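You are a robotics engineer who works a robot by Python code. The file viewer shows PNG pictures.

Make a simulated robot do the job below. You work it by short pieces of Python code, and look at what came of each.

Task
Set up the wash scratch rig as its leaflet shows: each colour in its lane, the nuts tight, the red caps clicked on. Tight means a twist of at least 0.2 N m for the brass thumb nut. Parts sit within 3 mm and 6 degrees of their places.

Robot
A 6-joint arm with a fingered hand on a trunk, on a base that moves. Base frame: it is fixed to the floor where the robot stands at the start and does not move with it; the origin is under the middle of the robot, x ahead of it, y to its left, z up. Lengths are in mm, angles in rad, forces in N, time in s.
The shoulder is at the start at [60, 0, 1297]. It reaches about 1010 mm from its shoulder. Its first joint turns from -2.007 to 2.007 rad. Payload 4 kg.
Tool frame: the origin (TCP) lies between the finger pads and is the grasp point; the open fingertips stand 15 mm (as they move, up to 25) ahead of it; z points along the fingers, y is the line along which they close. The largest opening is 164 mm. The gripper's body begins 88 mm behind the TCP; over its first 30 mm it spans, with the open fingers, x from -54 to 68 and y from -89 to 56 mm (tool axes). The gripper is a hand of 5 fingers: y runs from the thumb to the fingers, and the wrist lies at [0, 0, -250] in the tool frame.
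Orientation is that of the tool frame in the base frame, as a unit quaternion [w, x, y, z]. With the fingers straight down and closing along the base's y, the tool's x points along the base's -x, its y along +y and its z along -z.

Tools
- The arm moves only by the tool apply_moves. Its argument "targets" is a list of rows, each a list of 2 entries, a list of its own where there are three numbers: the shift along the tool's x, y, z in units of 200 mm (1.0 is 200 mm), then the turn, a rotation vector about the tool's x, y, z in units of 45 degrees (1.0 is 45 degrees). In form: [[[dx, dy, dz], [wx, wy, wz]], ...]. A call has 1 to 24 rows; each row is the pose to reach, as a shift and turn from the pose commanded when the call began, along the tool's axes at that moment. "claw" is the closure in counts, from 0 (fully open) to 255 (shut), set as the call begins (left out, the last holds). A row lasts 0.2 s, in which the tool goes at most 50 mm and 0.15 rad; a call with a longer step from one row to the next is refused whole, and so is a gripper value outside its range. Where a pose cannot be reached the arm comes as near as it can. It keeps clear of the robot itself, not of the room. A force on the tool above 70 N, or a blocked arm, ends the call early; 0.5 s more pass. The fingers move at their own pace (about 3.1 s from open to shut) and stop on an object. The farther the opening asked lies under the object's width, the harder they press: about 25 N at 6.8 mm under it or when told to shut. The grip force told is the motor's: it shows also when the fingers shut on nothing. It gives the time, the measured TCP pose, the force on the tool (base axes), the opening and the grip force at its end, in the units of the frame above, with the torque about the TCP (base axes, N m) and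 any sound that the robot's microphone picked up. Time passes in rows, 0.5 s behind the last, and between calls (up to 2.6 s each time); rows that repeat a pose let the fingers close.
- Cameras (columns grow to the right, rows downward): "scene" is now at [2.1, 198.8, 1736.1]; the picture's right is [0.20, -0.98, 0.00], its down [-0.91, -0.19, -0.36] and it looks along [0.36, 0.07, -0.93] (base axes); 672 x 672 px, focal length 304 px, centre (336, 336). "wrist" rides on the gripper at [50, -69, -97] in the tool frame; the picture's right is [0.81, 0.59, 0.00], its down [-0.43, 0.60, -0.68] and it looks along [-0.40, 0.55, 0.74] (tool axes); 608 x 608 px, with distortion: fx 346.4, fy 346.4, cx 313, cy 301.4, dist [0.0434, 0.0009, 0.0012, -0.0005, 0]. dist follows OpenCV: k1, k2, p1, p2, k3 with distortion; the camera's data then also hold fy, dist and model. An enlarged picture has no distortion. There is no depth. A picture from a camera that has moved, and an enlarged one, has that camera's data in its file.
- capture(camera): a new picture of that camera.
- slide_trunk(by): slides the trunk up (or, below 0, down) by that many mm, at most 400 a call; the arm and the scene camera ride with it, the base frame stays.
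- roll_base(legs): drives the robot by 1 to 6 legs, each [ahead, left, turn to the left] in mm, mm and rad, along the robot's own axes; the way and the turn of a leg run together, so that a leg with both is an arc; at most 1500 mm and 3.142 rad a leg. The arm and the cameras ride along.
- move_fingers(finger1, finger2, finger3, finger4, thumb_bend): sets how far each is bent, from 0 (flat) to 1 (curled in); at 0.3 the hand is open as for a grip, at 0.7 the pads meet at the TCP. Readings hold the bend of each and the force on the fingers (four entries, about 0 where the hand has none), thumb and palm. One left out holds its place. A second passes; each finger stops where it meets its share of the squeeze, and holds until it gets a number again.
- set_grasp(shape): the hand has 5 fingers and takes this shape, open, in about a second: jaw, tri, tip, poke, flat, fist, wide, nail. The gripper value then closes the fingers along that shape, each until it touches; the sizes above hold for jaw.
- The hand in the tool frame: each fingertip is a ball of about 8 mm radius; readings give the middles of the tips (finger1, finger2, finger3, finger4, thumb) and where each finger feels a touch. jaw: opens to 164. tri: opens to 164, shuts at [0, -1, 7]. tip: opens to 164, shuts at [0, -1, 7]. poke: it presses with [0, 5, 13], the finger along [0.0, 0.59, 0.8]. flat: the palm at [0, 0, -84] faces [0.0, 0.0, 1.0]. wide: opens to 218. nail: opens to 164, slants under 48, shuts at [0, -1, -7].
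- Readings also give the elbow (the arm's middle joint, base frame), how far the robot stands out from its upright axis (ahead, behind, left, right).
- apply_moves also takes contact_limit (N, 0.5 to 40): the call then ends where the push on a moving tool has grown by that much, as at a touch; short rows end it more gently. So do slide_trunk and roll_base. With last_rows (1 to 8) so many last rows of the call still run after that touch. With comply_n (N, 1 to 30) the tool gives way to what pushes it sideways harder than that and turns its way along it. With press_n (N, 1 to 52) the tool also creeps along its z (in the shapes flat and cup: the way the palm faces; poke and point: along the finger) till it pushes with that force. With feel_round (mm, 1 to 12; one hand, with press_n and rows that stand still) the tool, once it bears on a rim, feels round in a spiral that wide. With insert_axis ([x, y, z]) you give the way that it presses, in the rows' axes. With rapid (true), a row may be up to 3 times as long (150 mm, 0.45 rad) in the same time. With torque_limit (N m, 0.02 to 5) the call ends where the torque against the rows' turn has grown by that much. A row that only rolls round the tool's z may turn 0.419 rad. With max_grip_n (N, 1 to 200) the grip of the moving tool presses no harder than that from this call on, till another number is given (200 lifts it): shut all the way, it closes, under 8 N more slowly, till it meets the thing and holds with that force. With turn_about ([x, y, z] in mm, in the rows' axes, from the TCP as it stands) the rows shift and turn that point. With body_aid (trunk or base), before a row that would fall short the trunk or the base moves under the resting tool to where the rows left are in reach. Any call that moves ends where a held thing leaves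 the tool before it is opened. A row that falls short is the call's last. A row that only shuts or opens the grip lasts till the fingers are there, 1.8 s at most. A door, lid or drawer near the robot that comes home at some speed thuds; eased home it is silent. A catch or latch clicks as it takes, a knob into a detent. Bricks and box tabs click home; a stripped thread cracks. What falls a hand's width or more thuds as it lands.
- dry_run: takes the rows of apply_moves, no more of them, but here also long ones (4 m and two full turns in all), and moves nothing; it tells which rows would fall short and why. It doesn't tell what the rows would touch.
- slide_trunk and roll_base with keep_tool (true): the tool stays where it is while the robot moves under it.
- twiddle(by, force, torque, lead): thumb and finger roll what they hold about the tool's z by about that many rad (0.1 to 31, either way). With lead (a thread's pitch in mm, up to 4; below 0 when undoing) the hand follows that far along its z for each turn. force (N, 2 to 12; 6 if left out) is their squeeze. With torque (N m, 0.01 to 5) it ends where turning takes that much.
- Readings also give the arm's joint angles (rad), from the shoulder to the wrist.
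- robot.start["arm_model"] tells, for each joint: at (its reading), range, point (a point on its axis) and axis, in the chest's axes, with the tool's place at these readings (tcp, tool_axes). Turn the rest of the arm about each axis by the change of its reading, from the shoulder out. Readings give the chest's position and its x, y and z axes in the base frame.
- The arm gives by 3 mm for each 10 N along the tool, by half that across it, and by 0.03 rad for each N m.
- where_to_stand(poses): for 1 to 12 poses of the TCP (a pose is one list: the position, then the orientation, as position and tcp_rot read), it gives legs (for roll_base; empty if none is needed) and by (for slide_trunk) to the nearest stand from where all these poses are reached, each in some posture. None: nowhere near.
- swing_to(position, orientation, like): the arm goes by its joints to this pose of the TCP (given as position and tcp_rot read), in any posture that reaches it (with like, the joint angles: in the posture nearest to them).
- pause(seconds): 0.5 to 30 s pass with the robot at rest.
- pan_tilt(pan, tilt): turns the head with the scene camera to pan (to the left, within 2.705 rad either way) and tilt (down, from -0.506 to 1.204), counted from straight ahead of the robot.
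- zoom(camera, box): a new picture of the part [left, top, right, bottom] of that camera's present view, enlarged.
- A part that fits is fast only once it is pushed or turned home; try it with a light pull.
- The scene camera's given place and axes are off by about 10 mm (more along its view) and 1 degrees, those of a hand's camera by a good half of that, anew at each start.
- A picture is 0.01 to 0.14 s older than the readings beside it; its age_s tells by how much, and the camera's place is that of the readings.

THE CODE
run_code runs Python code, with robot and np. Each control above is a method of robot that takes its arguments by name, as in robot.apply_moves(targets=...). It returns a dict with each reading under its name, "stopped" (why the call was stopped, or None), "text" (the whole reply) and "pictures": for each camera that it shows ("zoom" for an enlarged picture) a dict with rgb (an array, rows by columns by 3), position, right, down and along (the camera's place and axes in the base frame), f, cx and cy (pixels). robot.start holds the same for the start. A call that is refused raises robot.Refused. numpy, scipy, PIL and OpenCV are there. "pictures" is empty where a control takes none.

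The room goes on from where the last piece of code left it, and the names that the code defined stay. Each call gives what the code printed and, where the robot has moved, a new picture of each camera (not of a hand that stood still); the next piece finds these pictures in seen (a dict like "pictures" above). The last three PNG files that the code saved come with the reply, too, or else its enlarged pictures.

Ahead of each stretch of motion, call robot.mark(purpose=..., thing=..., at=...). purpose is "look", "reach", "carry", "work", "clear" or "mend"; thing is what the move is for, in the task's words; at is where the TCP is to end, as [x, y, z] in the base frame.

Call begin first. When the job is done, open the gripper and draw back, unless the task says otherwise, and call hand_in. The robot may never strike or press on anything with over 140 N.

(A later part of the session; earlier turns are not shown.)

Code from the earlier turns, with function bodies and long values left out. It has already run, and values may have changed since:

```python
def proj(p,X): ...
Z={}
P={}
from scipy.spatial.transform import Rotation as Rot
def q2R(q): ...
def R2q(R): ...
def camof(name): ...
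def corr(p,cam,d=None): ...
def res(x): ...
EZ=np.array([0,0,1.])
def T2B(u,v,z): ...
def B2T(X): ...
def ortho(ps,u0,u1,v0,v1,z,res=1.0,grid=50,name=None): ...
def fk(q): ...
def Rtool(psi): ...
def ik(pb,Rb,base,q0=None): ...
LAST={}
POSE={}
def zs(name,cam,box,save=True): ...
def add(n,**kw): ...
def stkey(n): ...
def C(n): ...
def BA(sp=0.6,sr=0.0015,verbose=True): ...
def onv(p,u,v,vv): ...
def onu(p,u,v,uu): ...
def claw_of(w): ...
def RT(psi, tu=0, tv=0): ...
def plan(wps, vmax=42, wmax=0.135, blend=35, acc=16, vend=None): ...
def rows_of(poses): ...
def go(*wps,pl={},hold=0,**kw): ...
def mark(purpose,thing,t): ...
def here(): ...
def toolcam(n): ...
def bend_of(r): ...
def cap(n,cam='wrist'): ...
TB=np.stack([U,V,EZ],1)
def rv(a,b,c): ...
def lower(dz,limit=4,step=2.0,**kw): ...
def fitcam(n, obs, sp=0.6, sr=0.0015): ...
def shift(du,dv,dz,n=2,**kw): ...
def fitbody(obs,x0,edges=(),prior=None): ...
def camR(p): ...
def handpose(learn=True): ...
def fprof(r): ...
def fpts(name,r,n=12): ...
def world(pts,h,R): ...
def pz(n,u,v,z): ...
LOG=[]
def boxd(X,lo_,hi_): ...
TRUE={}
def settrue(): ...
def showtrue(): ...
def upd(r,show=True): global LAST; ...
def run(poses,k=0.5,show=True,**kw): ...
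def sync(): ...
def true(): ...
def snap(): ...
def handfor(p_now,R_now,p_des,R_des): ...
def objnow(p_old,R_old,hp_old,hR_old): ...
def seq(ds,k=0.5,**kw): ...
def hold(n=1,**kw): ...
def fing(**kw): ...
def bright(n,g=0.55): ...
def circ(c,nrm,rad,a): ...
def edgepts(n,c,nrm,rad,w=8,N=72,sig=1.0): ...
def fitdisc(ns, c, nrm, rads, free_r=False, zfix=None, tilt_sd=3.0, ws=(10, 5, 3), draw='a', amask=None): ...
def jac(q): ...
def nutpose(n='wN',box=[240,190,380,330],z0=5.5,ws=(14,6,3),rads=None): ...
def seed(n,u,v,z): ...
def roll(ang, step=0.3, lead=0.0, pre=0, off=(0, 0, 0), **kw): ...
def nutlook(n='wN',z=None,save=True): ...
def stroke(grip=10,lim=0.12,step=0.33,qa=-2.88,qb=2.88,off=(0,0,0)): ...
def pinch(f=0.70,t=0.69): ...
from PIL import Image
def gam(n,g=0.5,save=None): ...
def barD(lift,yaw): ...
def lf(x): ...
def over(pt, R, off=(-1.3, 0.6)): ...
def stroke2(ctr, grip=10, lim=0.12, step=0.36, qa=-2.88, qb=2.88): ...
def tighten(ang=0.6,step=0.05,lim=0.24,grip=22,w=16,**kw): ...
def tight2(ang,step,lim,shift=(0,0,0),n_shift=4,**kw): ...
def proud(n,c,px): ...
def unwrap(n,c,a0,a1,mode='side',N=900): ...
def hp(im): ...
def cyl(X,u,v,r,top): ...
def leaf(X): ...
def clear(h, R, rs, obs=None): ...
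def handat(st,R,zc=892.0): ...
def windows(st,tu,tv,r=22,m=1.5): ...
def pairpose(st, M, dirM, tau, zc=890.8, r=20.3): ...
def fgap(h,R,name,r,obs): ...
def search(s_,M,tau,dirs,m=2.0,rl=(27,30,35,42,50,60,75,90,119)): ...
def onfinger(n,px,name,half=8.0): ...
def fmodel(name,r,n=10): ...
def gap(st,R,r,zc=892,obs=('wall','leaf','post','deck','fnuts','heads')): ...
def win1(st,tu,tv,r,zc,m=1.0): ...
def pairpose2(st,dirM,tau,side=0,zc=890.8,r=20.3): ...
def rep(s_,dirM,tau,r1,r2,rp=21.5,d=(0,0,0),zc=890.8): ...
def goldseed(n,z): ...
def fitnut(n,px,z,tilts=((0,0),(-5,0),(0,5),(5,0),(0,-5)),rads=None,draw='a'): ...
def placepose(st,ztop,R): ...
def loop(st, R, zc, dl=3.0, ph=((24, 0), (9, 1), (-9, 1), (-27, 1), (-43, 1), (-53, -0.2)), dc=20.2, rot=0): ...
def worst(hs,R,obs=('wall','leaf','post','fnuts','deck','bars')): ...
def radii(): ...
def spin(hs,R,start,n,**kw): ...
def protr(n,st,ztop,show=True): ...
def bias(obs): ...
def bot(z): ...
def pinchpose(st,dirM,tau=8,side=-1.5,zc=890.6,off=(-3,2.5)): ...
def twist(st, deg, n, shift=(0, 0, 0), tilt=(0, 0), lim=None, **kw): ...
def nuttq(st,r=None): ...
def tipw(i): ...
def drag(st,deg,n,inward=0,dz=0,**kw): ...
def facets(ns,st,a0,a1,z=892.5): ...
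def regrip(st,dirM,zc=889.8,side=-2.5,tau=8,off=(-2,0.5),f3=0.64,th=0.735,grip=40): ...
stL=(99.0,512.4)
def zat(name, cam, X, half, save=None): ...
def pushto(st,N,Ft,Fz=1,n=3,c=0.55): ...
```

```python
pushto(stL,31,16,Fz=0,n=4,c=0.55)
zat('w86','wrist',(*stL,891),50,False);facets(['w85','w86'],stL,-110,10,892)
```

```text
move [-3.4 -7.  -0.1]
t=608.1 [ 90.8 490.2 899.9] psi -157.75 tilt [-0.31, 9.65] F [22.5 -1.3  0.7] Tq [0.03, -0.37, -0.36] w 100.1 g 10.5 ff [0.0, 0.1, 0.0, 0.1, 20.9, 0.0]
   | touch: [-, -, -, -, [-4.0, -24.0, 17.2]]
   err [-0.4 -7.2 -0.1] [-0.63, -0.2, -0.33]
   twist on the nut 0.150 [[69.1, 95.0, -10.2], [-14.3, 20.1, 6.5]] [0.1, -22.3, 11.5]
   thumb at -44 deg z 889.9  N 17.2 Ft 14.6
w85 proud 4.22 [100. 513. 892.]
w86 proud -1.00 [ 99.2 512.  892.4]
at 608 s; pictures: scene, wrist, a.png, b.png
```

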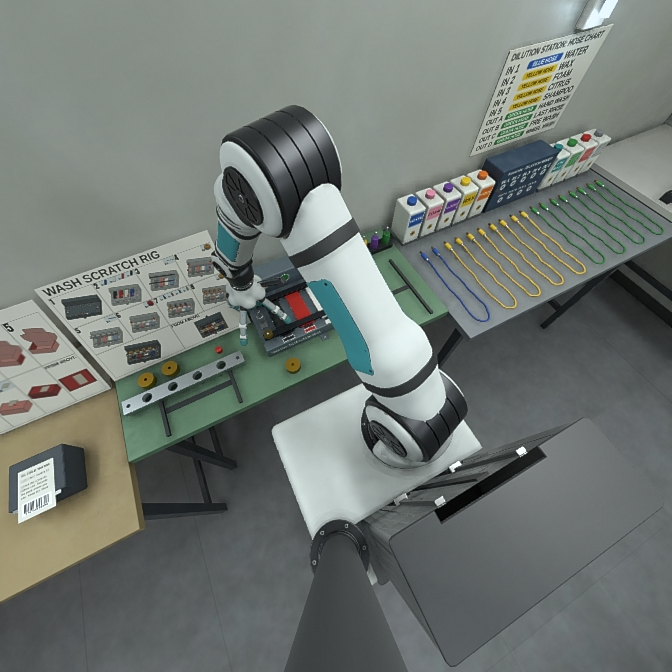

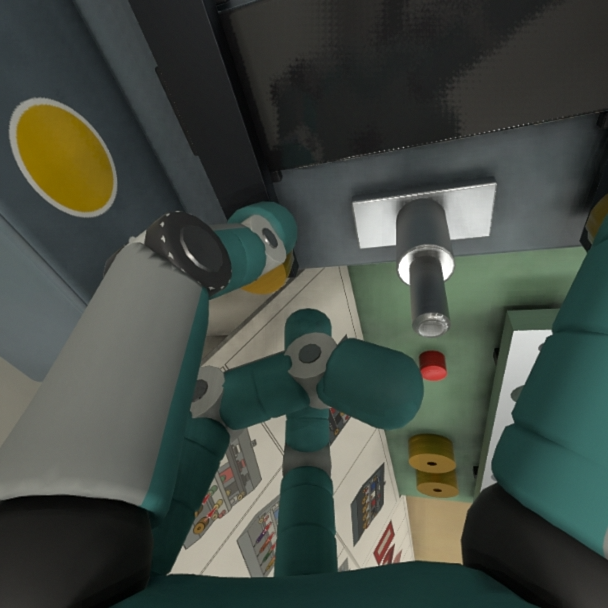

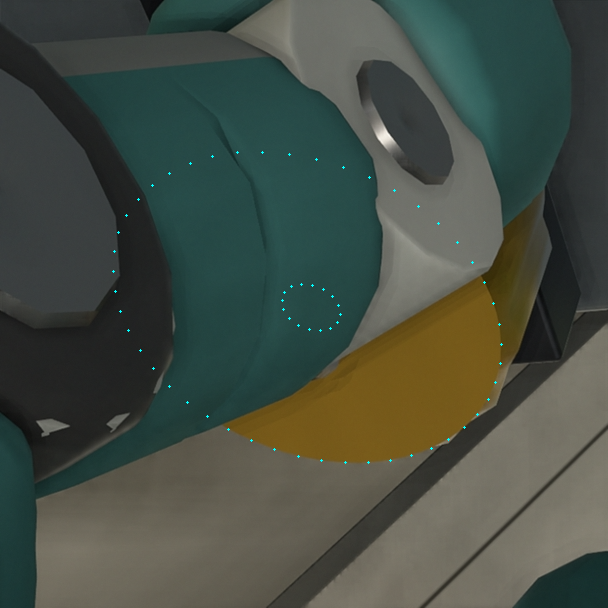

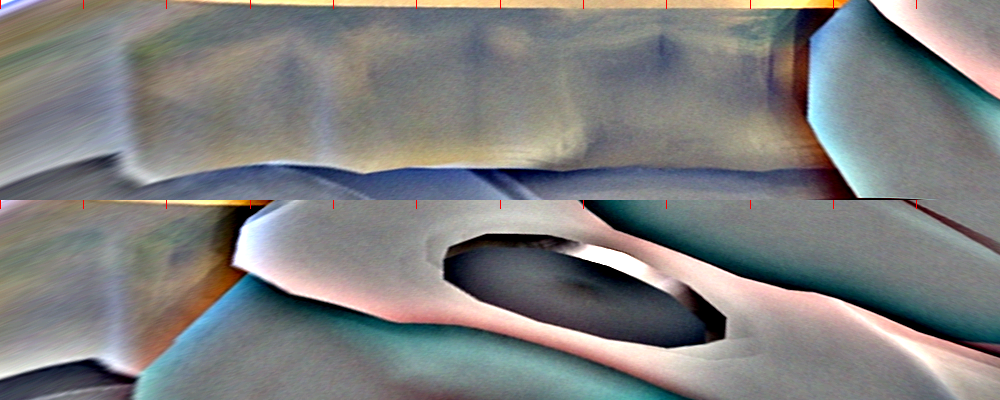

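```python
def touchw(t):
    p=true()+B2T(TRUE['R']@np.array(t));v=p[:2]-stL;return np.round(p,1),'r %.1f a %.0f'%(np.linalg.norm(v),np.degrees(np.arctan2(v[1],v[0])))
print(touchw([-4,-24,17.2]),tipw(4))
print(LAST.keys());print(LAST['text'][-900:])
r=robot.capture(camera='wrist');print(r['text'][:1500])
```

```text
(array([111.4, 505.8, 885. ]), 'r 14.0 a -28') [111.4 500.5 889.9]
dict_keys(['stopped', 'text', 'time', 'position', 'tcp_rot', 'ft_force', 'wrist_torque', 'gripper_width', 'finger_force', 'shape', 'bend', 'finger forces', 'fingertips', 'touch', 'joint angles', 'elbow', "joints allow a turn about the tool's z of", 'trunk travel left (down, up)', 'robot x, y, heading', 'stands out', 'chest position', 'chest axes', 'head pan, tilt', 'pictures'])
time: 608.1
position: [367.9, 339.4, 899.7]
tcp_rot: [0.081, -0.61, 0.788, 0.024]
ft_force: [17.2, -14.6, 0.7]
wrist_torque: [-0.2, -0.31, -0.36]
gripper_width: 100.1
finger_force: 10.5
shape: fingers
bend: [0.0, 0.0, 0.62, 1.0, 0.67]
finger forces: [0.0, 0.1, 0.0, 0.1, 20.9, 0.0]
fingertips: [[112.6, -36.3, -10.6], [69.1, 95.0, -10.2], [-14.3, 20.1, 6.5], [19.9, 7.3, -46.7], [0.1, -22.3, 11.5]]
touch: [-, -, -, -, [-4.0, -24.0, 17.2]]
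joint angles: [-0.312, 0.656, 0.0, 1.901, -0.117, 0.422, -1.553]
elbow: [254.7, 62.2, 1463.5]
joints allow a turn about the tool's z of: [4.538, -1.396]
trunk travel left (down, up): [-735.0, 255.0]
robot x, y, heading: [136.1, -218.9, 0.922]
stands out: [623.0, 313.0, 308.0, 308.0]
chest position: [140.0, -217.3, 1206.3]
chest axes: [[0.6054, 0.7959, -0.001], [-0.7959, 0.6054, 0.0007], [0.0012, 0.0004, 1.0]]
head pan, tilt: [-0.449, 1.052]
taken
at 608 s; pictures: none, as the robot has not moved
```

```python
import re
studs=dict(FL=(100,388.4),FR=(409.3,390.5),BL=(99.2,512.5),BR=(408.7,514.5))
def q2R(q): return Rot.from_quat([q[1],q[2],q[3],q[0]]).as_matrix()
rows=[];seen_t=set()
for n,r in POSE.items():
    if not n.startswith('w') or r is None or r['time'] in seen_t: continue
    p=B2T(np.array(r['position']));R=q2R(r['tcp_rot'])
    for k,st in studs.items():
        if np.linalg.norm(p[:2]-st)<25 and p[2]<906 and max(r['finger forces'])>3:
            seen_t.add(r['time'])
            F=B2T(r['ft_force']);T=B2T(np.array(r['wrist_torque'])*1000)/1000;d=(np.array([st[0],st[1],891])-p)/1000;t=(T-np.cross(d,F))[2]
            ts=[]
            for m in re.findall(r'\[([-\d\., ]+)\]',str(r.get('touch',''))):
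                try:
                    x=np.array([float(a) for a in m.split(',')]);w=p+B2T(R@x);v=w[:2]-st;ts.append('r%.0f a%.0f z%.1f'%(np.linalg.norm(v),np.degrees(np.arctan2(v[1],v[0])),w[2]))
                except Exception as e: pass
            rows.append((r['time'],n,k,'T %.3f'%t,np.round(F,1).tolist(),r['finger forces'][:5],ts))
for x in sorted(rows): print(*x)
```

```text
573.2 w_3 BL T 0.014 [2.7, 1.5, -0.5] [0.0, 0.0, 0.2, 0.0, 3.8] ['r12 a13 z890.8']
580.0 w_1 BL T 0.072 [12.0, 5.8, 2.6] [0.0, 0.1, 9.8, 0.1, 24.4] ['r13 a173 z894.3', 'r14 a24 z890.4']
581.0 wA BL T 0.129 [16.9, 9.0, 3.5] [0.0, 0.1, 8.0, 0.0, 28.7] ['r14 a156 z891.8', 'r12 a11 z887.8']
581.8 w71 BL T 0.135 [16.4, 11.8, 2.7] [0.0, 0.1, 8.3, 0.1, 28.1] ['r13 a155 z894.0', 'r13 a-3 z889.2']
583.1 w72 BL T 0.078 [16.8, 3.4, 0.8] [0.1, 0.0, 10.5, 0.1, 24.6] ['r13 a167 z892.9', 'r14 a-40 z890.8']
587.9 w74 BL T 0.085 [11.8, 14.8, -0.2] [0.1, 0.1, 3.9, 0.0, 20.9] ['r15 a173 z891.1', 'r14 a18 z890.0']
589.2 w75 BL T 0.207 [17.9, 5.5, 6.5] [0.0, 0.1, 1.8, 0.0, 24.6] ['r15 a-164 z894.4', 'r15 a-21 z888.5']
590.5 w76 BL T 0.129 [17.9, -2.4, -0.2] [0.0, 0.0, 3.1, 0.1, 19.3] ['r15 a-171 z890.5', 'r13 a-32 z890.1']
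591.4 w77 BL T 0.150 [23.5, -3.2, 0.5] [0.1, 0.1, 5.5, 0.0, 29.6] ['r14 a-173 z889.9', 'r14 a-38 z890.4']
597.1 w79 BL T 0.026 [15.0, 9.2, -3.7] [0.0, 0.0, 1.4, 0.0, 18.4] ['r38 a149 z900.5', 'r14 a37 z887.6']
598.6 w80 BL T 0.195 [8.6, 20.0, -0.7] [0.0, 0.0, 0.0, 0.1, 22.8] ['r15 a36 z885.0']
599.5 w81 BL T 0.291 [8.7, 25.3, 1.6] [0.0, 0.0, 0.0, 0.1, 30.2] ['r14 a32 z885.9']
605.3 w83 BL T 0.000 [16.8, 6.1, -0.5] [0.1, 0.0, 0.0, 0.1, 17.0] ['r13 a16 z891.0']
606.1 w84 BL T 0.065 [18.0, 8.4, 1.4] [0.0, 0.1, 0.1, 0.0, 19.9] ['r12 a13 z891.1']
606.9 w85 BL T 0.089 [20.8, 9.4, -0.5] [0.0, 0.1, 0.0, 0.0, 22.6] ['r11 a12 z890.8']
608.1 wZ BL T 0.104 [22.5, -1.3, 0.7] [0.0, 0.1, 0.0, 0.1, 20.9] ['r12 a-22 z884.8']
at 608 s; pictures: none, as the robot has not moved
```

```python
for n,r in sorted(POSE.items(),key=lambda x:x[1]['time'] if x[1] else 0):
    if r and r['time']>330 and r['time']<582: print(n,r['time'],np.round(B2T(np.array(r['position']))),r['finger forces'][:5],end=' | ')
print();print(len(LOG))
for i,L in enumerate(LOG):
    p=B2T(L['p1'])
    for k,st in studs.items():
        if k=='BR' and np.linalg.norm(p[:2]-st)<30 and p[2]<910:
            Rt=TB.T@L['R1'];print(i,k,np.round(p,1),'psi %.0f'%np.degrees(np.arctan2(Rt[1,1],Rt[0,1])),np.round(B2T(L['F']),1),len(L['poses']),L['kw'],L['stopped'])
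```

```text
sA 399.1 [107. 511. 938.] [0.0, 2.3, 2.7, 0.1, 4.6] | s_0 442.6 [111. 504. 897.] [0.0, 0.0, 4.3, 0.0, 0.0] | s_1 451.6 [109. 503. 896.] [0.0, 0.0, 5.7, 0.0, 2.3] | wN 520.5 [413. 512. 897.] [0.1, 0.1, 0.4, 0.1, 0.0] | w_4 550.2 [401. 499. 896.] [0.0, 0.0, 1.6, 0.1, 0.0] | w_3 573.2 [ 99. 511. 900.] [0.0, 0.0, 0.2, 0.0, 3.8] | w_0 578.3 [ 99. 508. 899.] [0.1, 0.0, 0.0, 0.0, 0.0] | w_1 580.0 [106. 513. 900.] [0.0, 0.1, 9.8, 0.1, 24.4] | wA 581.0 [103. 511. 898.] [0.0, 0.1, 8.0, 0.0, 28.7] | w_2 581.0 [103. 511. 898.] [0.0, 0.1, 8.0, 0.0, 28.7] | w70 581.0 [103. 511. 898.] [0.0, 0.1, 8.0, 0.0, 28.7] | w71 581.8 [104. 507. 899.] [0.0, 0.1, 8.3, 0.1, 28.1] | 
131
73 BR [413.5 514.4 906. ] psi -162 [-0.1  0.4 -0.8] 5 {'contact_limit': 2.5} None
74 BR [411.9 511.2 897.8] psi -164 [ 0.4 -0.8 -0.2] 2 {'max_grip_n': 16} None
75 BR [417.8 505.5 897.7] psi -164 [-2.7 -0.9 -0.3] 23 {} None
76 BR [418.9 506.1 898.4] psi -164 [-2.3  0.5 -1. ] 24 {} None
77 BR [418.9 506.1 898. ] psi -164 [-4.8 -3.3  0.1] 24 {} None
78 BR [418.8 506.9 897.7] psi -164 [-4.  -2.5  0.2] 24 {} None
79 BR [421.4 507.  899.2] psi -164 [-2.2 -0.1  1. ] 24 {} None
80 BR [421.1 505.9 895.9] psi -164 [-0.2  0.4 -0.3] 24 {} None
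81 BR [414.1 510.3 897.3] psi -164 [-0.3 -0.4 -0.1] 24 {} None
82 BR [413.4 510.9 895.6] psi -164 [-0.5  0.4 -0.1] 24 {} None
83 BR [413.  511.3 896.7] psi -141 [-0.1  0.1 -0.2] 4 {'max_grip_n': 24} None
84 BR [419.3 512.1 898.8] psi -157 [18.1  8.9  0.3] 4 {} None
85 BR [419.  507.2 899.1] psi -174 [18.3  7.1  1.6] 4 {} None
86 BR [418.1 505.3 899.8] psi -174 [24.   8.1  2.2] 3 {} None
87 BR [411.7 511.3 897.2] psi -142 [ 0.1 -0.5  0. ] 5 {'max_grip_n': 30} None
88 BR [416.5 512.3 897.9] psi -159 [17.9 16.  -1.1] 4 {} None
89 BR [405.4 502.  896.5] psi -174 [-1.9 -0.   0.3] 4 {} stopped in row 4: the held thing left the tool; the commanded pose is now the measured one
92 BR [410.8 510.7 896.6] psi -142 [ 0.1 -0.8 -0.9] 3 {'contact_limit': 4} None
93 BR [409.8 512.3 895.2] psi -142 [-0.6 -0.1 -0.6] 1 {} None
94 BR [417.2 512.5 900.5] psi -158 [13.5  6.9  6.6] 4 {} None
95 BR [411.8 513.1 896.7] psi -142 [-0.4  0.4  0.2] 3 {'max_grip_n': 40} None
96 BR [415.8 511.8 898.1] psi -156 [12.7 11.8  0.4] 4 {} None
97 BR [414.8 512.6 897.6] psi -166 [16.  15.1  0.1] 3 {} None
98 BR [413.3 511.7 897. ] psi -174 [19.2 17.9  0.7] 3 {} None
99 BR [401.9 500.1 896.6] psi -174 [-0.3 -0.5  1.6] 3 {} stopped in row 3: the held thing left the tool; the commanded pose is now the measured one
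at 608 s; pictures: none, as the robot has not moved
```

```python
for psi in (203,210,217):
  for tv in (4,7,10):
    R=RT(psi,0,tv);Rt=TB.T@R
    a=np.radians(psi-180-88);tip=np.array([stL[0]+23*np.cos(a),stL[1]+23*np.sin(a),892]);h=tip-Rt@np.array([0,-11,8.5])
    print(psi,tv,np.round(h,1),clear(h,R,dict(f1=119,f2=119,f3=25,f4=-1,th=11),['wall','leaf','post','bars','fnuts']))
R=TRUE['R'];print('now',clear(true(),R,dict(f1=119,f2=119,f3=25,f4=-1,th=22),['wall','leaf','post','bars','fnuts']), 'sprung',clear(true()+[-10,1,0],R,dict(f1=119,f2=119,f3=25,f4=-1,th=22),['wall','leaf','post','bars','fnuts']))
```

```text
203 4 [ 98.6 486.7 900.2] {'wall': (26.3, 'f4'), 'leaf': (21.8, 'f3'), 'post': (11.8, 'f4'), 'bars': (9.2, 'th'), 'fnuts': (43.6, 'f2')}
203 7 [ 98.6 486.3 899.9] {'wall': (29.2, 'f4'), 'leaf': (21.9, 'f3'), 'post': (9.3, 'f4'), 'bars': (9.3, 'th'), 'fnuts': (41.0, 'f2')}
203 10 [ 98.6 485.8 899.6] {'wall': (32.1, 'f4'), 'leaf': (22.1, 'f3'), 'post': (6.8, 'f4'), 'bars': (9.3, 'th'), 'fnuts': (38.6, 'f2')}
210 4 [101.7 486.8 900.1] {'wall': (26.6, 'f4'), 'leaf': (24.9, 'f3'), 'post': (12.5, 'f4'), 'bars': (8.4, 'th'), 'fnuts': (30.8, 'f2')}
210 7 [101.7 486.4 899.8] {'wall': (29.5, 'f4'), 'leaf': (25.0, 'f3'), 'post': (10.0, 'f4'), 'bars': (8.4, 'th'), 'fnuts': (27.8, 'f2')}
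210 10 [101.7 486.  899.4] {'wall': (32.3, 'f4'), 'leaf': (24.9, 'f3'), 'post': (7.5, 'f4'), 'bars': (8.5, 'th'), 'fnuts': (25.1, 'f2')}
217 4 [104.7 487.3 900. ] {'wall': (27.0, 'f4'), 'leaf': (28.0, 'f3'), 'post': (14.4, 'f4'), 'bars': (7.4, 'th'), 'fnuts': (19.1, 'f2')}
217 7 [104.7 486.9 899.6] {'wall': (29.8, 'f4'), 'leaf': (27.9, 'f3'), 'post': (11.9, 'f4'), 'bars': (7.5, 'th'), 'fnuts': (15.7, 'f2')}
217 10 [104.7 486.5 899.2] {'wall': (32.6, 'f4'), 'leaf': (27.8, 'f3'), 'post': (9.5, 'f4'), 'bars': (7.5, 'th'), 'fnuts': (12.5, 'f2')}
now {'wall': (27.6, 'f4'), 'leaf': (16.7, 'f3'), 'post': (11.0, 'f4'), 'bars': (6.1, 'th'), 'fnuts': (45.1, 'f1')} sprung {'wall': (26.7, 'f4'), 'leaf': (15.7, 'f3'), 'post': (15.7, 'f4'), 'bars': (5.9, 'th'), 'fnuts': (36.5, 'f1')}
at 608 s; pictures: none, as the robot has not moved
```

```python
fing(thumb_bend=0.70);sync();F=B2T(LAST['ft_force']);print(F,tipw(4))
R=RT(208,0,6);Rt=TB.T@R;a=np.radians(-60);tip=np.array([stL[0]+23*np.cos(a),stL[1]+23*np.sin(a),892]);h=tip-Rt@np.array([0,-11,8.5]);print(h)
df=np.r_[0.45*F[:2],0]
go((*(h+df+[-2,4,0.5]),),(*(h+df),R),pl=dict(blend=4));sync();print(tipw(4),LAST['touch'])
```

```text
t=609.4 [ 93.3 493.3 899.6] psi -158.07 tilt [0.14, 9.6] F [26.7 -2.3  2.3] Tq [0.07, -0.45, -0.39] w 100.5 g 13.1 ff [0.0, 0.0, 0.1, 0.0, 25.5, 0.0]
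   | mean force: [14.27, -16.38, 3.72]
   | touch: [-, -, -, -, [-4.5, -19.5, 17.2]]
   tips [[112.6, -36.3, -10.6], [69.1, 95.0, -10.2], [-14.3, 20.1, 6.5], [19.9, 7.3, -46.7], [0.7, -18.9, 9.8]] [0.0, 0.0, 0.62, 1.0, 0.7]
[26.7 -2.3  2.3] [111.1 501.3 891.1]
[100.8 486.5 899.9]
t=611.1 [102.4 486.7 900.1] psi -151.49 tilt [-1.03, 6.39] F [-0.4 -0.2  0.1] Tq [-0.02, -0.0, -0.02] w 101.8 g 0.1 ff [0.0, 0.1, 0.0, 0.1, 0.0, 0.0]
   err [-10.4   1.3   0.2] [0.4, 0.96, 0.68]
Traceback (most recent call last):
  File "code260", line 4, in <module>
    go((*(h+df+[-2,4,0.5]),),(*(h+df),R),pl=dict(blend=4));sync();print(tipw(4),LAST['touch'])
                                                                                ~~~~^^^^^^^^^
KeyError: 'touch'
at 611 s; pictures: scene, wrist
```

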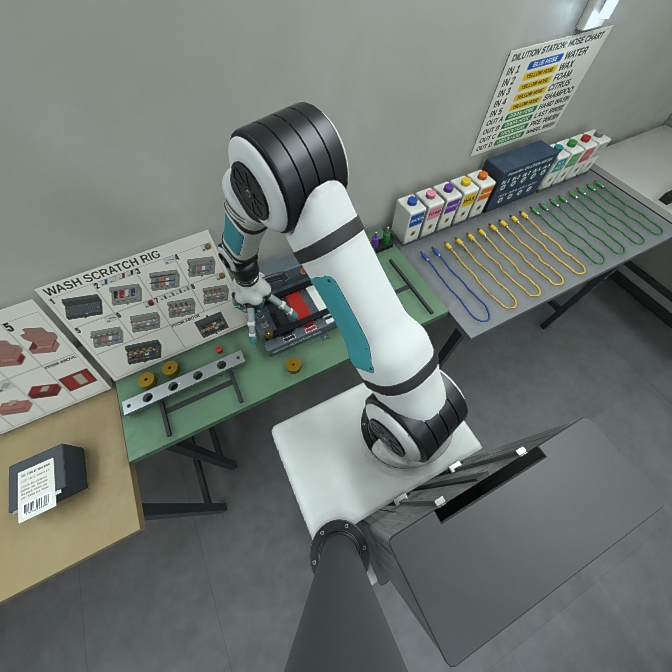

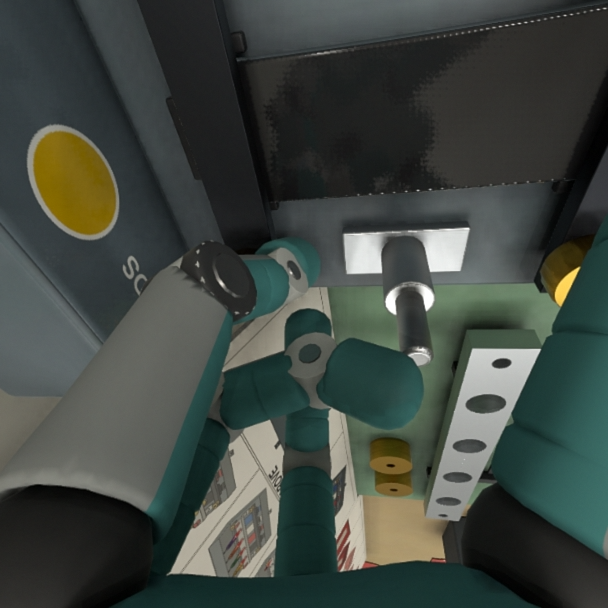

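```python
def tinfo(st):
    F=B2T(LAST['ft_force']);out=[]
    for m in re.findall(r'\[([-\d\., ]+)\]',str(LAST.get('touch',''))):
        try:
            x=np.array([float(a) for a in m.split(',')]);p=true()+B2T(TRUE['R']@x);v=p[:2]-st;out.append('r %.1f a %.0f z %.1f'%(np.linalg.norm(v),np.degrees(np.arctan2(v[1],v[0])),p[2]))
        except Exception: pass
    t0=tipw(4);v=t0[:2]-st;print('   touch',out,'| tip r %.1f a %.0f z %.1f'%(np.linalg.norm(v),np.degrees(np.arctan2(v[1],v[0])),t0[2]),'| F %.1f at %.0f'%(np.linalg.norm(F[:2]),np.degrees(np.arctan2(F[1],F[0]))));return nuttq(st)
sync();print(tipw(4));d=np.array([np.cos(np.radians(123)),np.sin(np.radians(123)),0])
seq([tuple(d*x) for x in (4,8,12,16)],k=0);sync();tinfo(stL)
```

```text
[108.8 490.7 893.1]
t=612.4 [ 98.4 489.2 899.9] psi -151.86 tilt [-0.46, 5.38] F [ 11.7 -19.2   2.4] Tq [-0.18, -0.16, -0.22] w 101.7 g 10.6 ff [0.0, 0.0, 0.0, 0.0, 22.0, 0.0]
   | touch: [-, -, -, -, [-5.1, -9.2, 11.8]]
   err [  4.7 -10.9  -0.3] [-1.02, -0.53, -0.42]
   touch ['r 14.2 a -69 z 888.9'] | tip r 20.2 a -68 z 892.8 | F 22.5 at -59
   twist on the nut 0.064 [[69.1, 95.0, -10.2], [-14.3, 20.1, 6.5]] [0.5, -9.1, 7.4]
at 612 s; pictures: scene, wrist
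```

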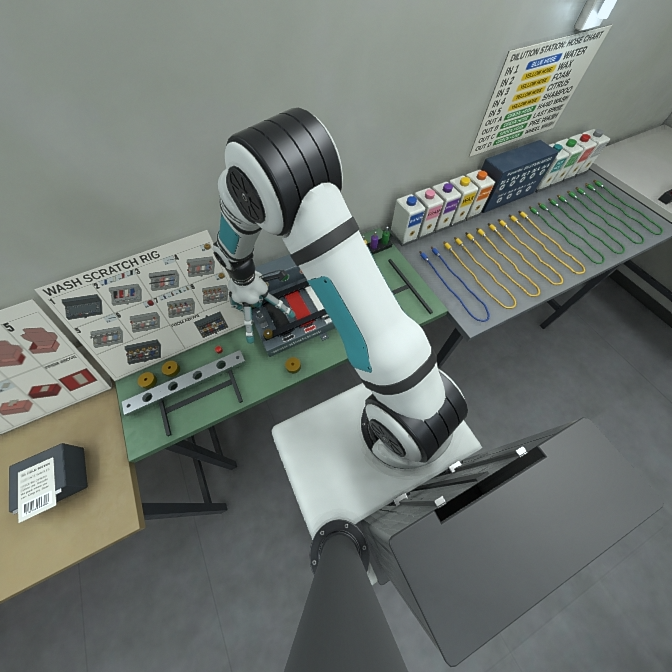

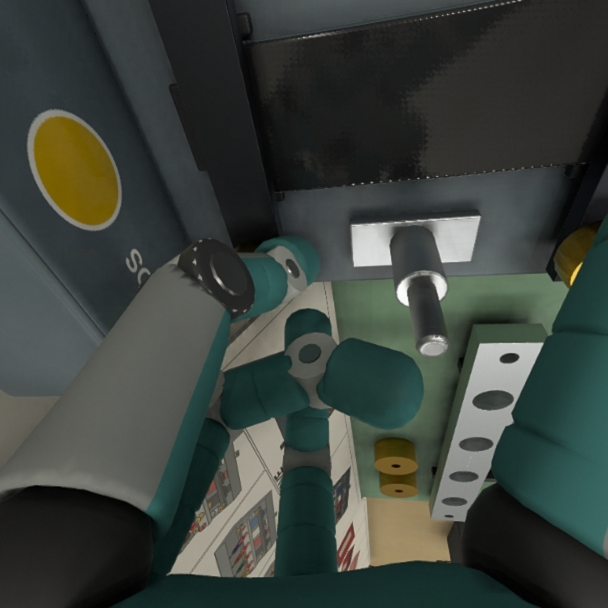

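```python
d=np.array([np.cos(np.radians(110)),np.sin(np.radians(110)),-0.1])
seq([tuple(d*x) for x in (3,6,8.5)],k=0);sync();tinfo(stL)
fing(thumb_bend=0.745);sync();tinfo(stL)
```

```text
t=613.5 [ 99.1 491.6 897.1] psi -152.14 tilt [-0.16, 4.59] F [ 18.  -35.2   6.8] Tq [-0.24, -0.29, -0.36] w 101.3 g 19.8 ff [0.0, 0.0, 0.0, 0.1, 40.0, 0.0]
   | touch: [-, -, -, -, [-5.4, -8.6, 10.8]]
   err [ 3.6 -5.5 -1.9] [-0.79, -0.27, -0.31]
   touch ['r 12.2 a -65 z 887.0'] | tip r 17.7 a -63 z 892.3 | F 39.6 at -63
   twist on the nut 0.012 [[69.1, 95.0, -10.2], [-14.3, 20.1, 6.5]] [-0.3, -9.3, 5.2]
t=614.4 [ 98.8 490.9 898.3] psi -152.11 tilt [0.01, 4.53] F [ 21.4 -35.4   8.4] Tq [-0.3, -0.27, -0.4] w 101.7 g 21.0 ff [0.1, 0.0, 0.0, 0.0, 41.7, 0.0]
   | mean force: [-3.23, -40.99, 8.31]
   | touch: [-, -, -, -, [-5.2, -8.0, 11.9]]
   tips [[112.6, -36.3, -10.6], [69.1, 95.0, -10.2], [-14.3, 20.1, 6.5], [19.9, 7.3, -46.7], [-0.2, -8.1, 6.1]] [0.0, 0.0, 0.62, 1.0, 0.69]
   touch ['r 13.1 a -70 z 887.1'] | tip r 18.4 a -68 z 892.5 | F 41.3 at -59
   twist on the nut 0.066 [[69.1, 95.0, -10.2], [-14.3, 20.1, 6.5]] [-0.2, -8.1, 6.1]
at 614 s; pictures: scene, wrist
```

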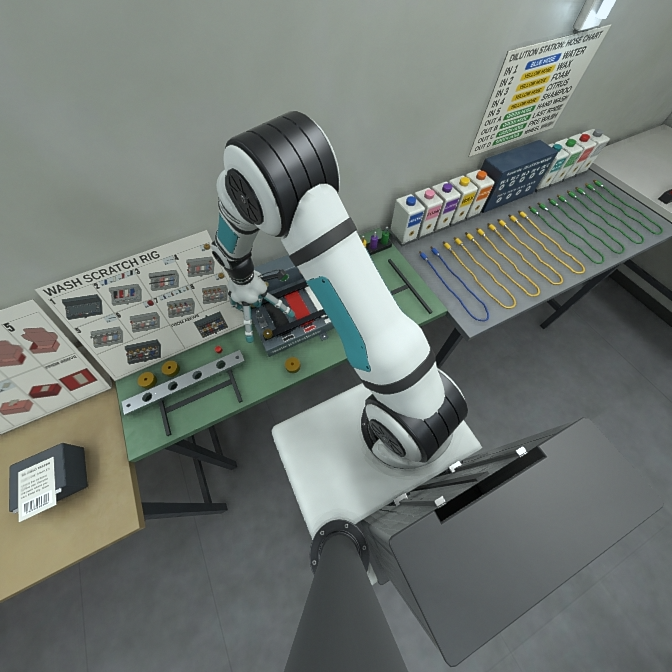

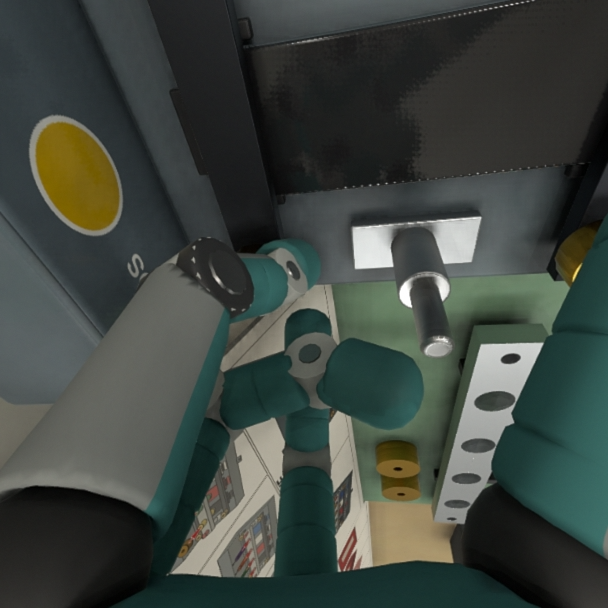

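```python
d=np.array([np.cos(np.radians(205)),np.sin(np.radians(205)),0.05])
seq([tuple(d*x) for x in (3,6,9)],k=0);sync();tinfo(stL)
```

```text
t=615.3 [ 91.8 486.9 901.6] psi -152.65 tilt [0.15, 4.68] F [ 24.7 -30.8   9.6] Tq [-0.29, -0.48, -0.65] w 100.7 g 20.5 ff [0.0, 0.0, 0.1, 0.1, 40.4, 0.1]
   | touch: [-, -, -, -, [-5.2, -15.9, 15.3]]
   err [ 1.2 -0.2  2.9] [0.15, -0.1, -0.54]
   touch ['r 13.2 a -70 z 887.4'] | tip r 19.5 a -72 z 893.5 | F 39.5 at -51
   twist on the nut 0.202 [[69.1, 95.0, -10.2], [-14.3, 20.1, 6.5]] [0.5, -14.6, 8.7]
at 615 s; pictures: scene, wrist
```

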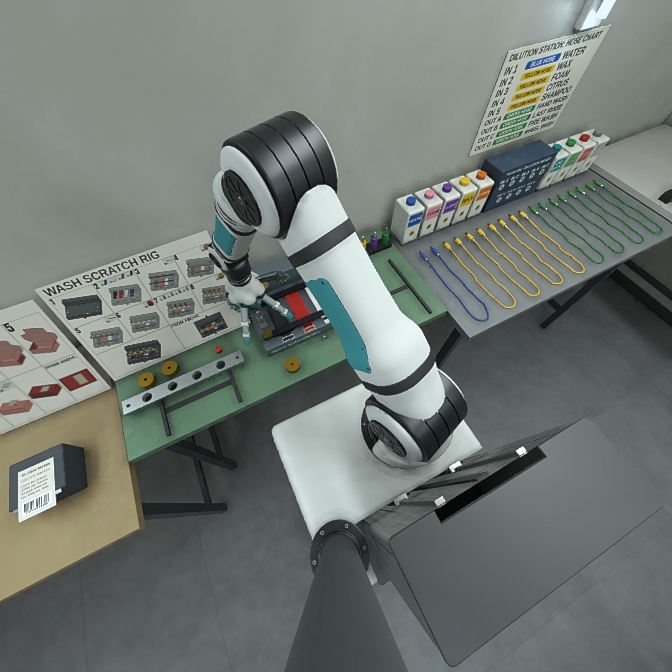

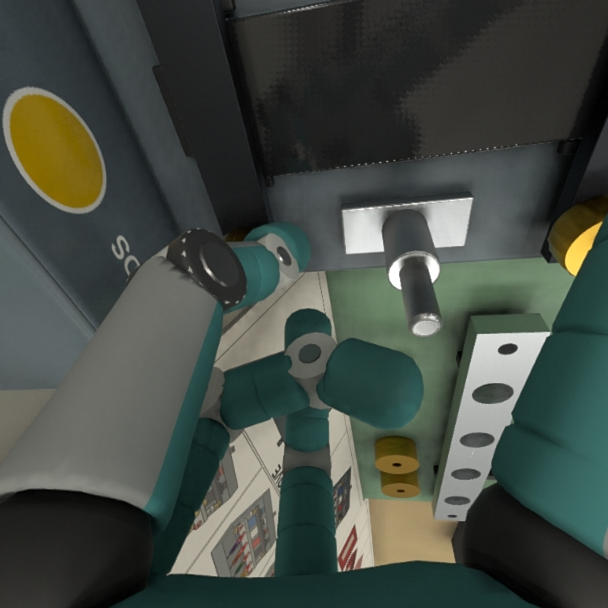

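```python
d=np.array([np.cos(np.radians(196)),np.sin(np.radians(196)),0.4])
seq([tuple(d*x) for x in (2.5,5)],k=0);sync();tinfo(stL)
```

```text
t=616.0 [ 90.8 486.4 900.7] psi -152.83 tilt [0.32, 4.66] F [ 25.1 -29.8   7.4] Tq [-0.36, -0.51, -0.79] w 100.7 g 19.2 ff [0.0, 0.0, 0.0, 0.1, 38.2, 0.0]
   | touch: [-, -, -, -, [-4.5, -18.2, 15.5]]
   err [ 3.7  0.9 -2.9] [-0.02, -0.15, -0.18]
   touch ['r 13.8 a -64 z 886.3'] | tip r 18.9 a -71 z 891.6 | F 39.0 at -50
   twist on the nut 0.106 [[69.1, 95.0, -10.2], [-14.3, 20.1, 6.5]] [0.0, -16.0, 9.8]
at 616 s; pictures: scene, wrist
```

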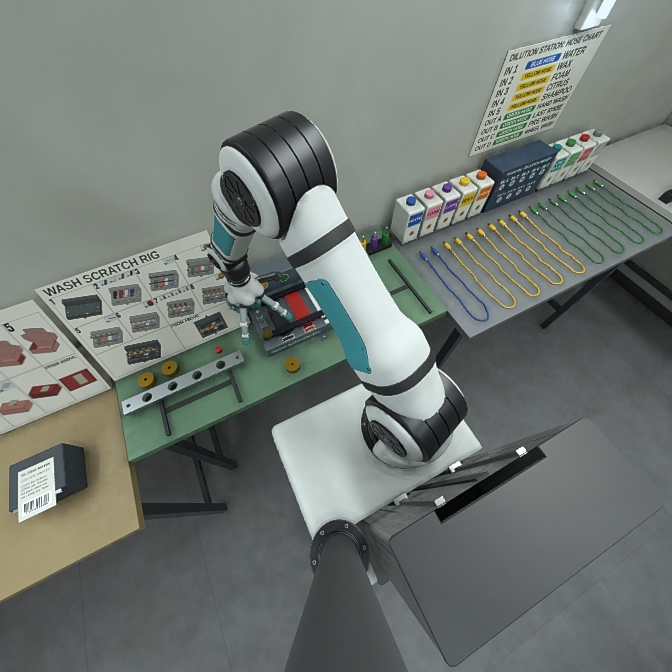

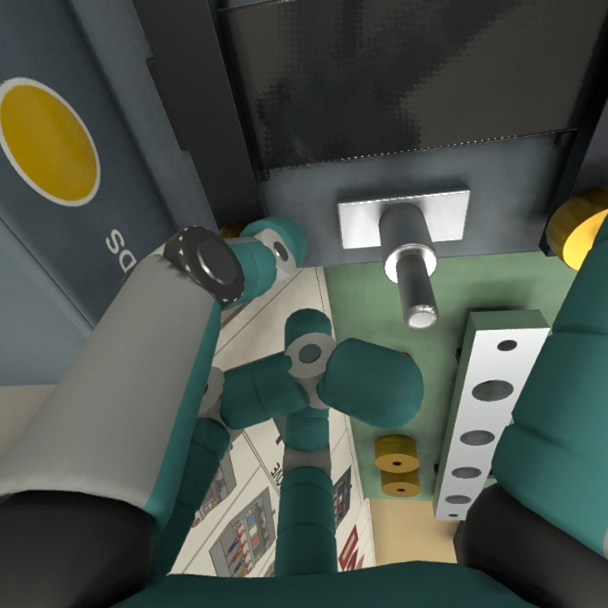

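```python
d=np.array([np.cos(np.radians(200)),np.sin(np.radians(200)),0.3])
seq([tuple(d*x) for x in (3,6,9)],k=0);sync();tinfo(stL)
```

```text
t=617.0 [ 81.3 482.2 903.7] psi -153.33 tilt [0.56, 4.39] F [ 25.7 -30.2   2.8] Tq [-0.43, -0.47, -1.01] w 100.3 g 18.1 ff [0.0, 0.0, 0.1, 0.0, 36.7, 0.0]
   | touch: [-, -, -, -, [-4.8, -25.2, 17.4]]
   err [-1.  -1.1  0.3] [-0.26, -0.2, -0.52]
   touch ['r 13.6 a -78 z 887.8'] | tip r 19.9 a -84 z 892.8 | F 39.7 at -50
   twist on the nut 0.299 [[69.1, 95.0, -10.2], [-14.3, 20.1, 6.5]] [0.4, -21.8, 11.9]
at 617 s; pictures: scene, wrist
```

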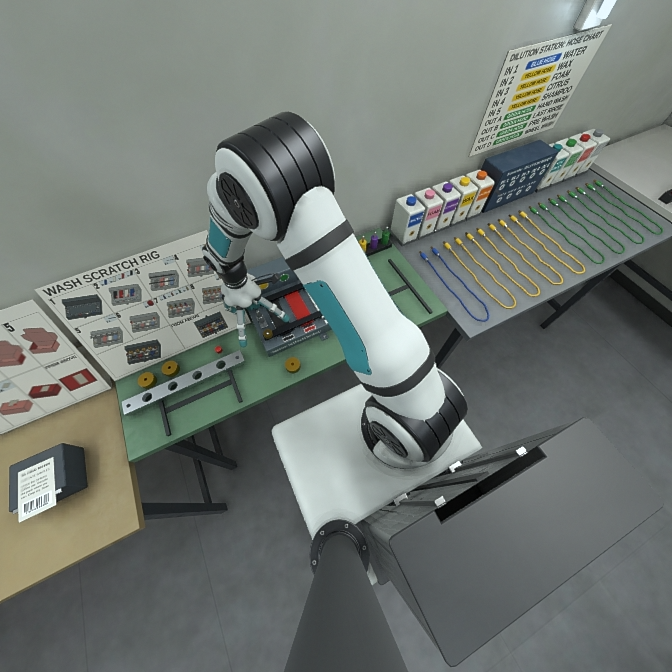

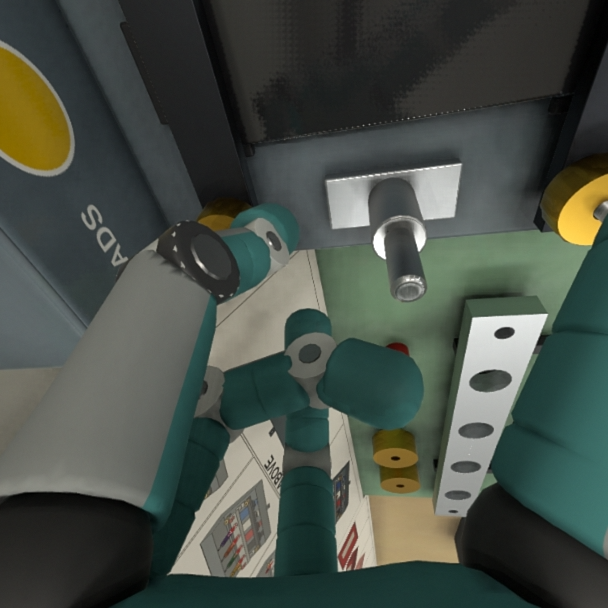

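```python
zat('w87','wrist',(99.3,450.8,912),50,False)
c1,_=fitdisc('w87',T2B(99.3,450.8,903),EZ,[9.0],free_r=True,zfix=(903,1.0),tilt_sd=0.5,ws=(20,10,5,3),draw='a')
zat('w88','wrist',(100,388.4,892),50,False)
cap('wA');print(proj(C('wA'),T2B(99.3,450.8,924)),proj(C('wA'),T2B(100,388.4,896.6)))
print(true(),B2T(np.array(LAST['position'])))
r=robot.capture(camera='wrist');print(r['ft_force'],r['wrist_torque'])
```

```text
disc [102.1 450.4 903. ] lean [3.2, -0.5] r [7.88] inl 0.73
[[405.2 290.4]] [[611.3 216.4]]
[ 81.3 482.2 903.7] [ 79.9 482.8 903. ]
Traceback (most recent call last):
  File "code266", line 6, in <module>
    r=robot.capture(camera='wrist');print(r['ft_force'],r['wrist_torque'])
                                          ~^^^^^^^^^^^^
KeyError: 'ft_force'
at 617 s; pictures: a.png
```

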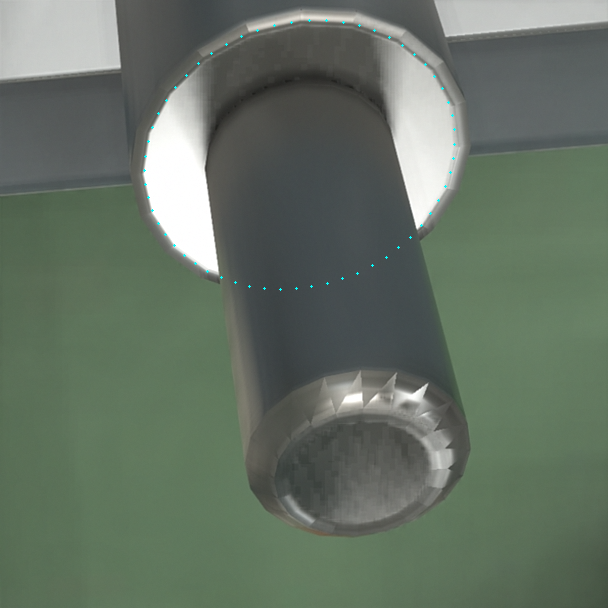

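```python
mark('clear','brass thumb nut (back left)',(100,490,950))
sync();F=B2T(LAST['ft_force']);df=np.r_[0.5*F[:2],0];p=true()
print(clear(p+[12,-1,0],RT(208,0,6),dict(f1=119,f2=119,f3=25,f4=-1,th=11),['post']))
go((*(p+df+[12,1,0]),),(*(p+df+[18,6,22]),),(*(np.array([103,500,945])+df),RT(208,0,4)),pl=dict(blend=8));sync()
zat('w89','wrist',(*stL,891),50,False);facets(['w82','w89'],stL,-110,10,892.3)
```

```text
{'post': (9.7, 'f4')}
t=618.3 [107.1 499.9 947.7] psi -150.26 tilt [-1.59, 5.96] F [-0.6 -0.1  0.7] Tq [0.02, -0.01, -0.02] w 101.1 g 0.0 ff [0.1, 0.0, 0.0, 0.1, 0.1, 0.1]
   err [-8.7 15.1  2.7] [1.98, 1.43, 1.87]
w82 proud 4.19 [ 99.  512.8 892.5]
w89 proud 4.31 [ 99. 512. 893.]
at 618 s; pictures: scene, wrist, a.png, b.png
```

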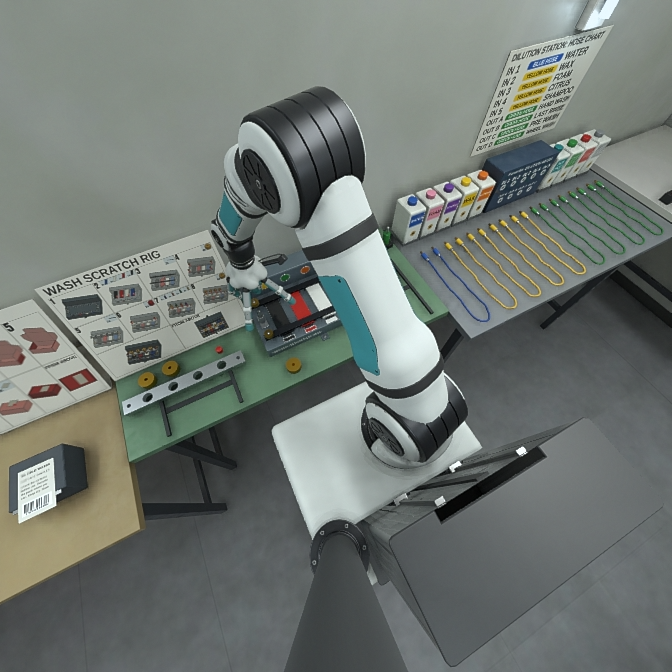

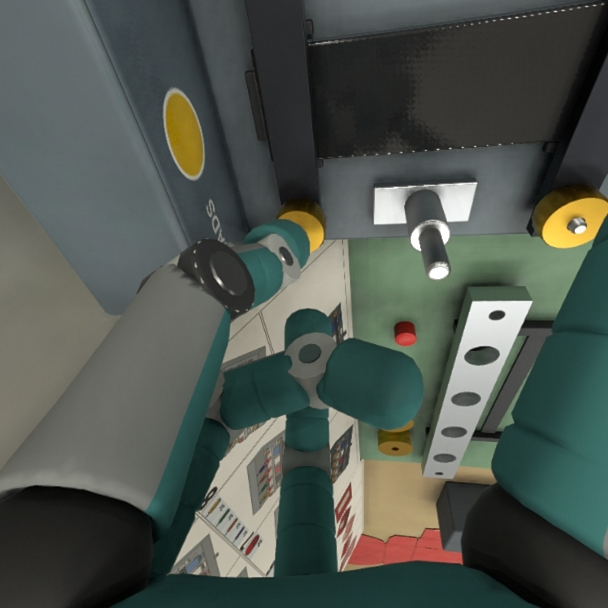

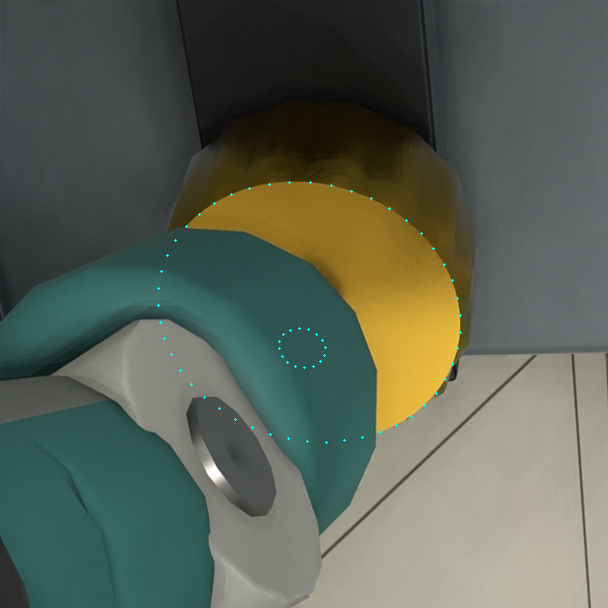

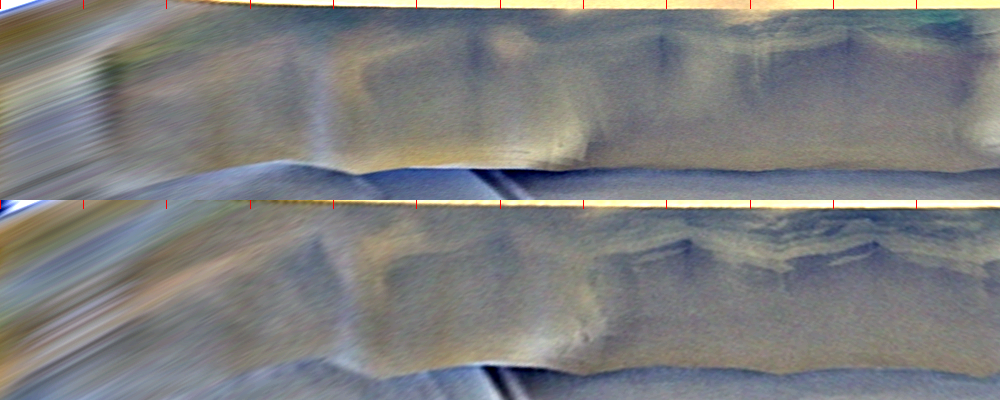

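```python
zs('sA','scene',[100,255,240,395],False);zs('sB','scene',[115,335,255,475],False)
Image.fromarray(np.hstack([Z['sA']['rgb'],Z['sB']['rgb']])).save('a.png')
zat('w90','wrist',(99.3,450.8,900),55,False);zs('w91','wrist',[370,270,590,490],False)
Image.fromarray(np.hstack([Z['w90']['rgb'],Z['w91']['rgb']])).save('b.png')
print([k for k in Z if k.startswith('s')]);print({k:np.round(B2T(v),1).tolist() for k,v in P.items()})
```

```text
['s1', 's2', 's3', 'sh', 'sall', 's0', 's4', 's5', 's6', 's7', 's8', 's9', 's10', 'sleft', 's11', 's12', 's13', 's14', 's15', 's16', 's17', 's18', 's19', 's20', 's21', 's22', 's23', 's24', 's25', 's26', 's27', 's28', 's29', 's30', 's31', 's32', 's33', 's34', 's35', 's36', 's37', 's38', 's39', 's40', 's41', 'sA', 'sB', 's_0', 's_1']
{'red_fr': [634.6, 267.6, 835.3], 'red_fl': [485.1, 266.1, 835.3], 'red_bl': [484.9, 310.5, 835.3], 'red_br': [634.9, 310.8, 835.4], 'blue_fr': [634.0, 334.5, 835.3], 'blue_fl': [484.8, 333.6, 835.3], 'blue_bl': [484.6, 377.5, 835.3], 'blue_br': [634.5, 378.2, 835.3], 'blk_fr': [634.1, 401.9, 835.3], 'blk_fl': [484.4, 400.8, 835.4], 'blk_bl': [484.2, 444.2, 835.3], 'blk_br': [633.7, 445.8, 835.4], 'wh_fr': [616.0, 490.8, 843.6], 'wh_fl': [468.4, 512.6, 837.8], 'wh_bl': [474.8, 554.4, 827.3], 'wh_br': [622.5, 531.9, 833.4], 'wt1': [409.6, 285.3, 839.0], 'cap1': [348.0, 276.9, 832.7], 'nut1': [295.3, 287.8, 832.1], 'nut2': [226.2, 290.4, 832.1], 'screw': [254.9, 339.5, 825.9], 'postR': [409.2, 452.9, 924.0], 'studFR': [409.3, 390.5, 896.6], 'studBR': [408.7, 514.5, 896.5], 'hg': [627.4, 594.7, 903.4], 'hp': [579.1, 593.5, 903.4], 'hy': [531.7, 593.2, 903.3], 'ho': [483.3, 592.9, 903.4], 'lb1': [377.4, 356.3, 864.6], 'lb2': [341.6, 356.4, 864.7], 'lb3': [341.5, 369.0, 864.7], 'lb4': [377.7, 369.0, 864.6], 'lr1':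 [237.8, 355.5, 864.6], 'lr2': [202.0, 355.5, 864.7], 'lr3': [201.9, 368.3, 864.7], 'lr4': [237.7, 368.3, 864.7], 'lk1': [167.8, 355.2, 864.7], 'lk2': [132.1, 355.5, 864.7], 'lk3': [132.2, 367.8, 864.6], 'lk4': [168.1, 367.8, 864.6], 'studFL': [100.0, 388.4, 896.5], 'postL': [99.3, 450.8, 924.0], 'studBL': [99.2, 512.5, 896.6], 'nut3': [-5.0, 445.1, 832.1], 'nut4': [-96.3, 449.2, 832.1], 'cap2': [-53.0, 441.1, 832.6], 'wt3': [-196.6, 442.7, 839.0], 'brR': [-8.0, 380.4, 845.4], 'wt2': [129.2, 290.1, 839.0], 'wt4': [-265.2, 436.7, 839.0], 'brL': [-317.6, 375.5, 845.4], 'b1R': [10.9, 311.5, 837.4], 'b1L': [-299.0, 309.5, 837.4], 'b2R': [28.6, 266.2, 837.4], 'b2L': [-280.9, 271.7, 837.4]}
at 618 s; pictures: a.png, b.png
```

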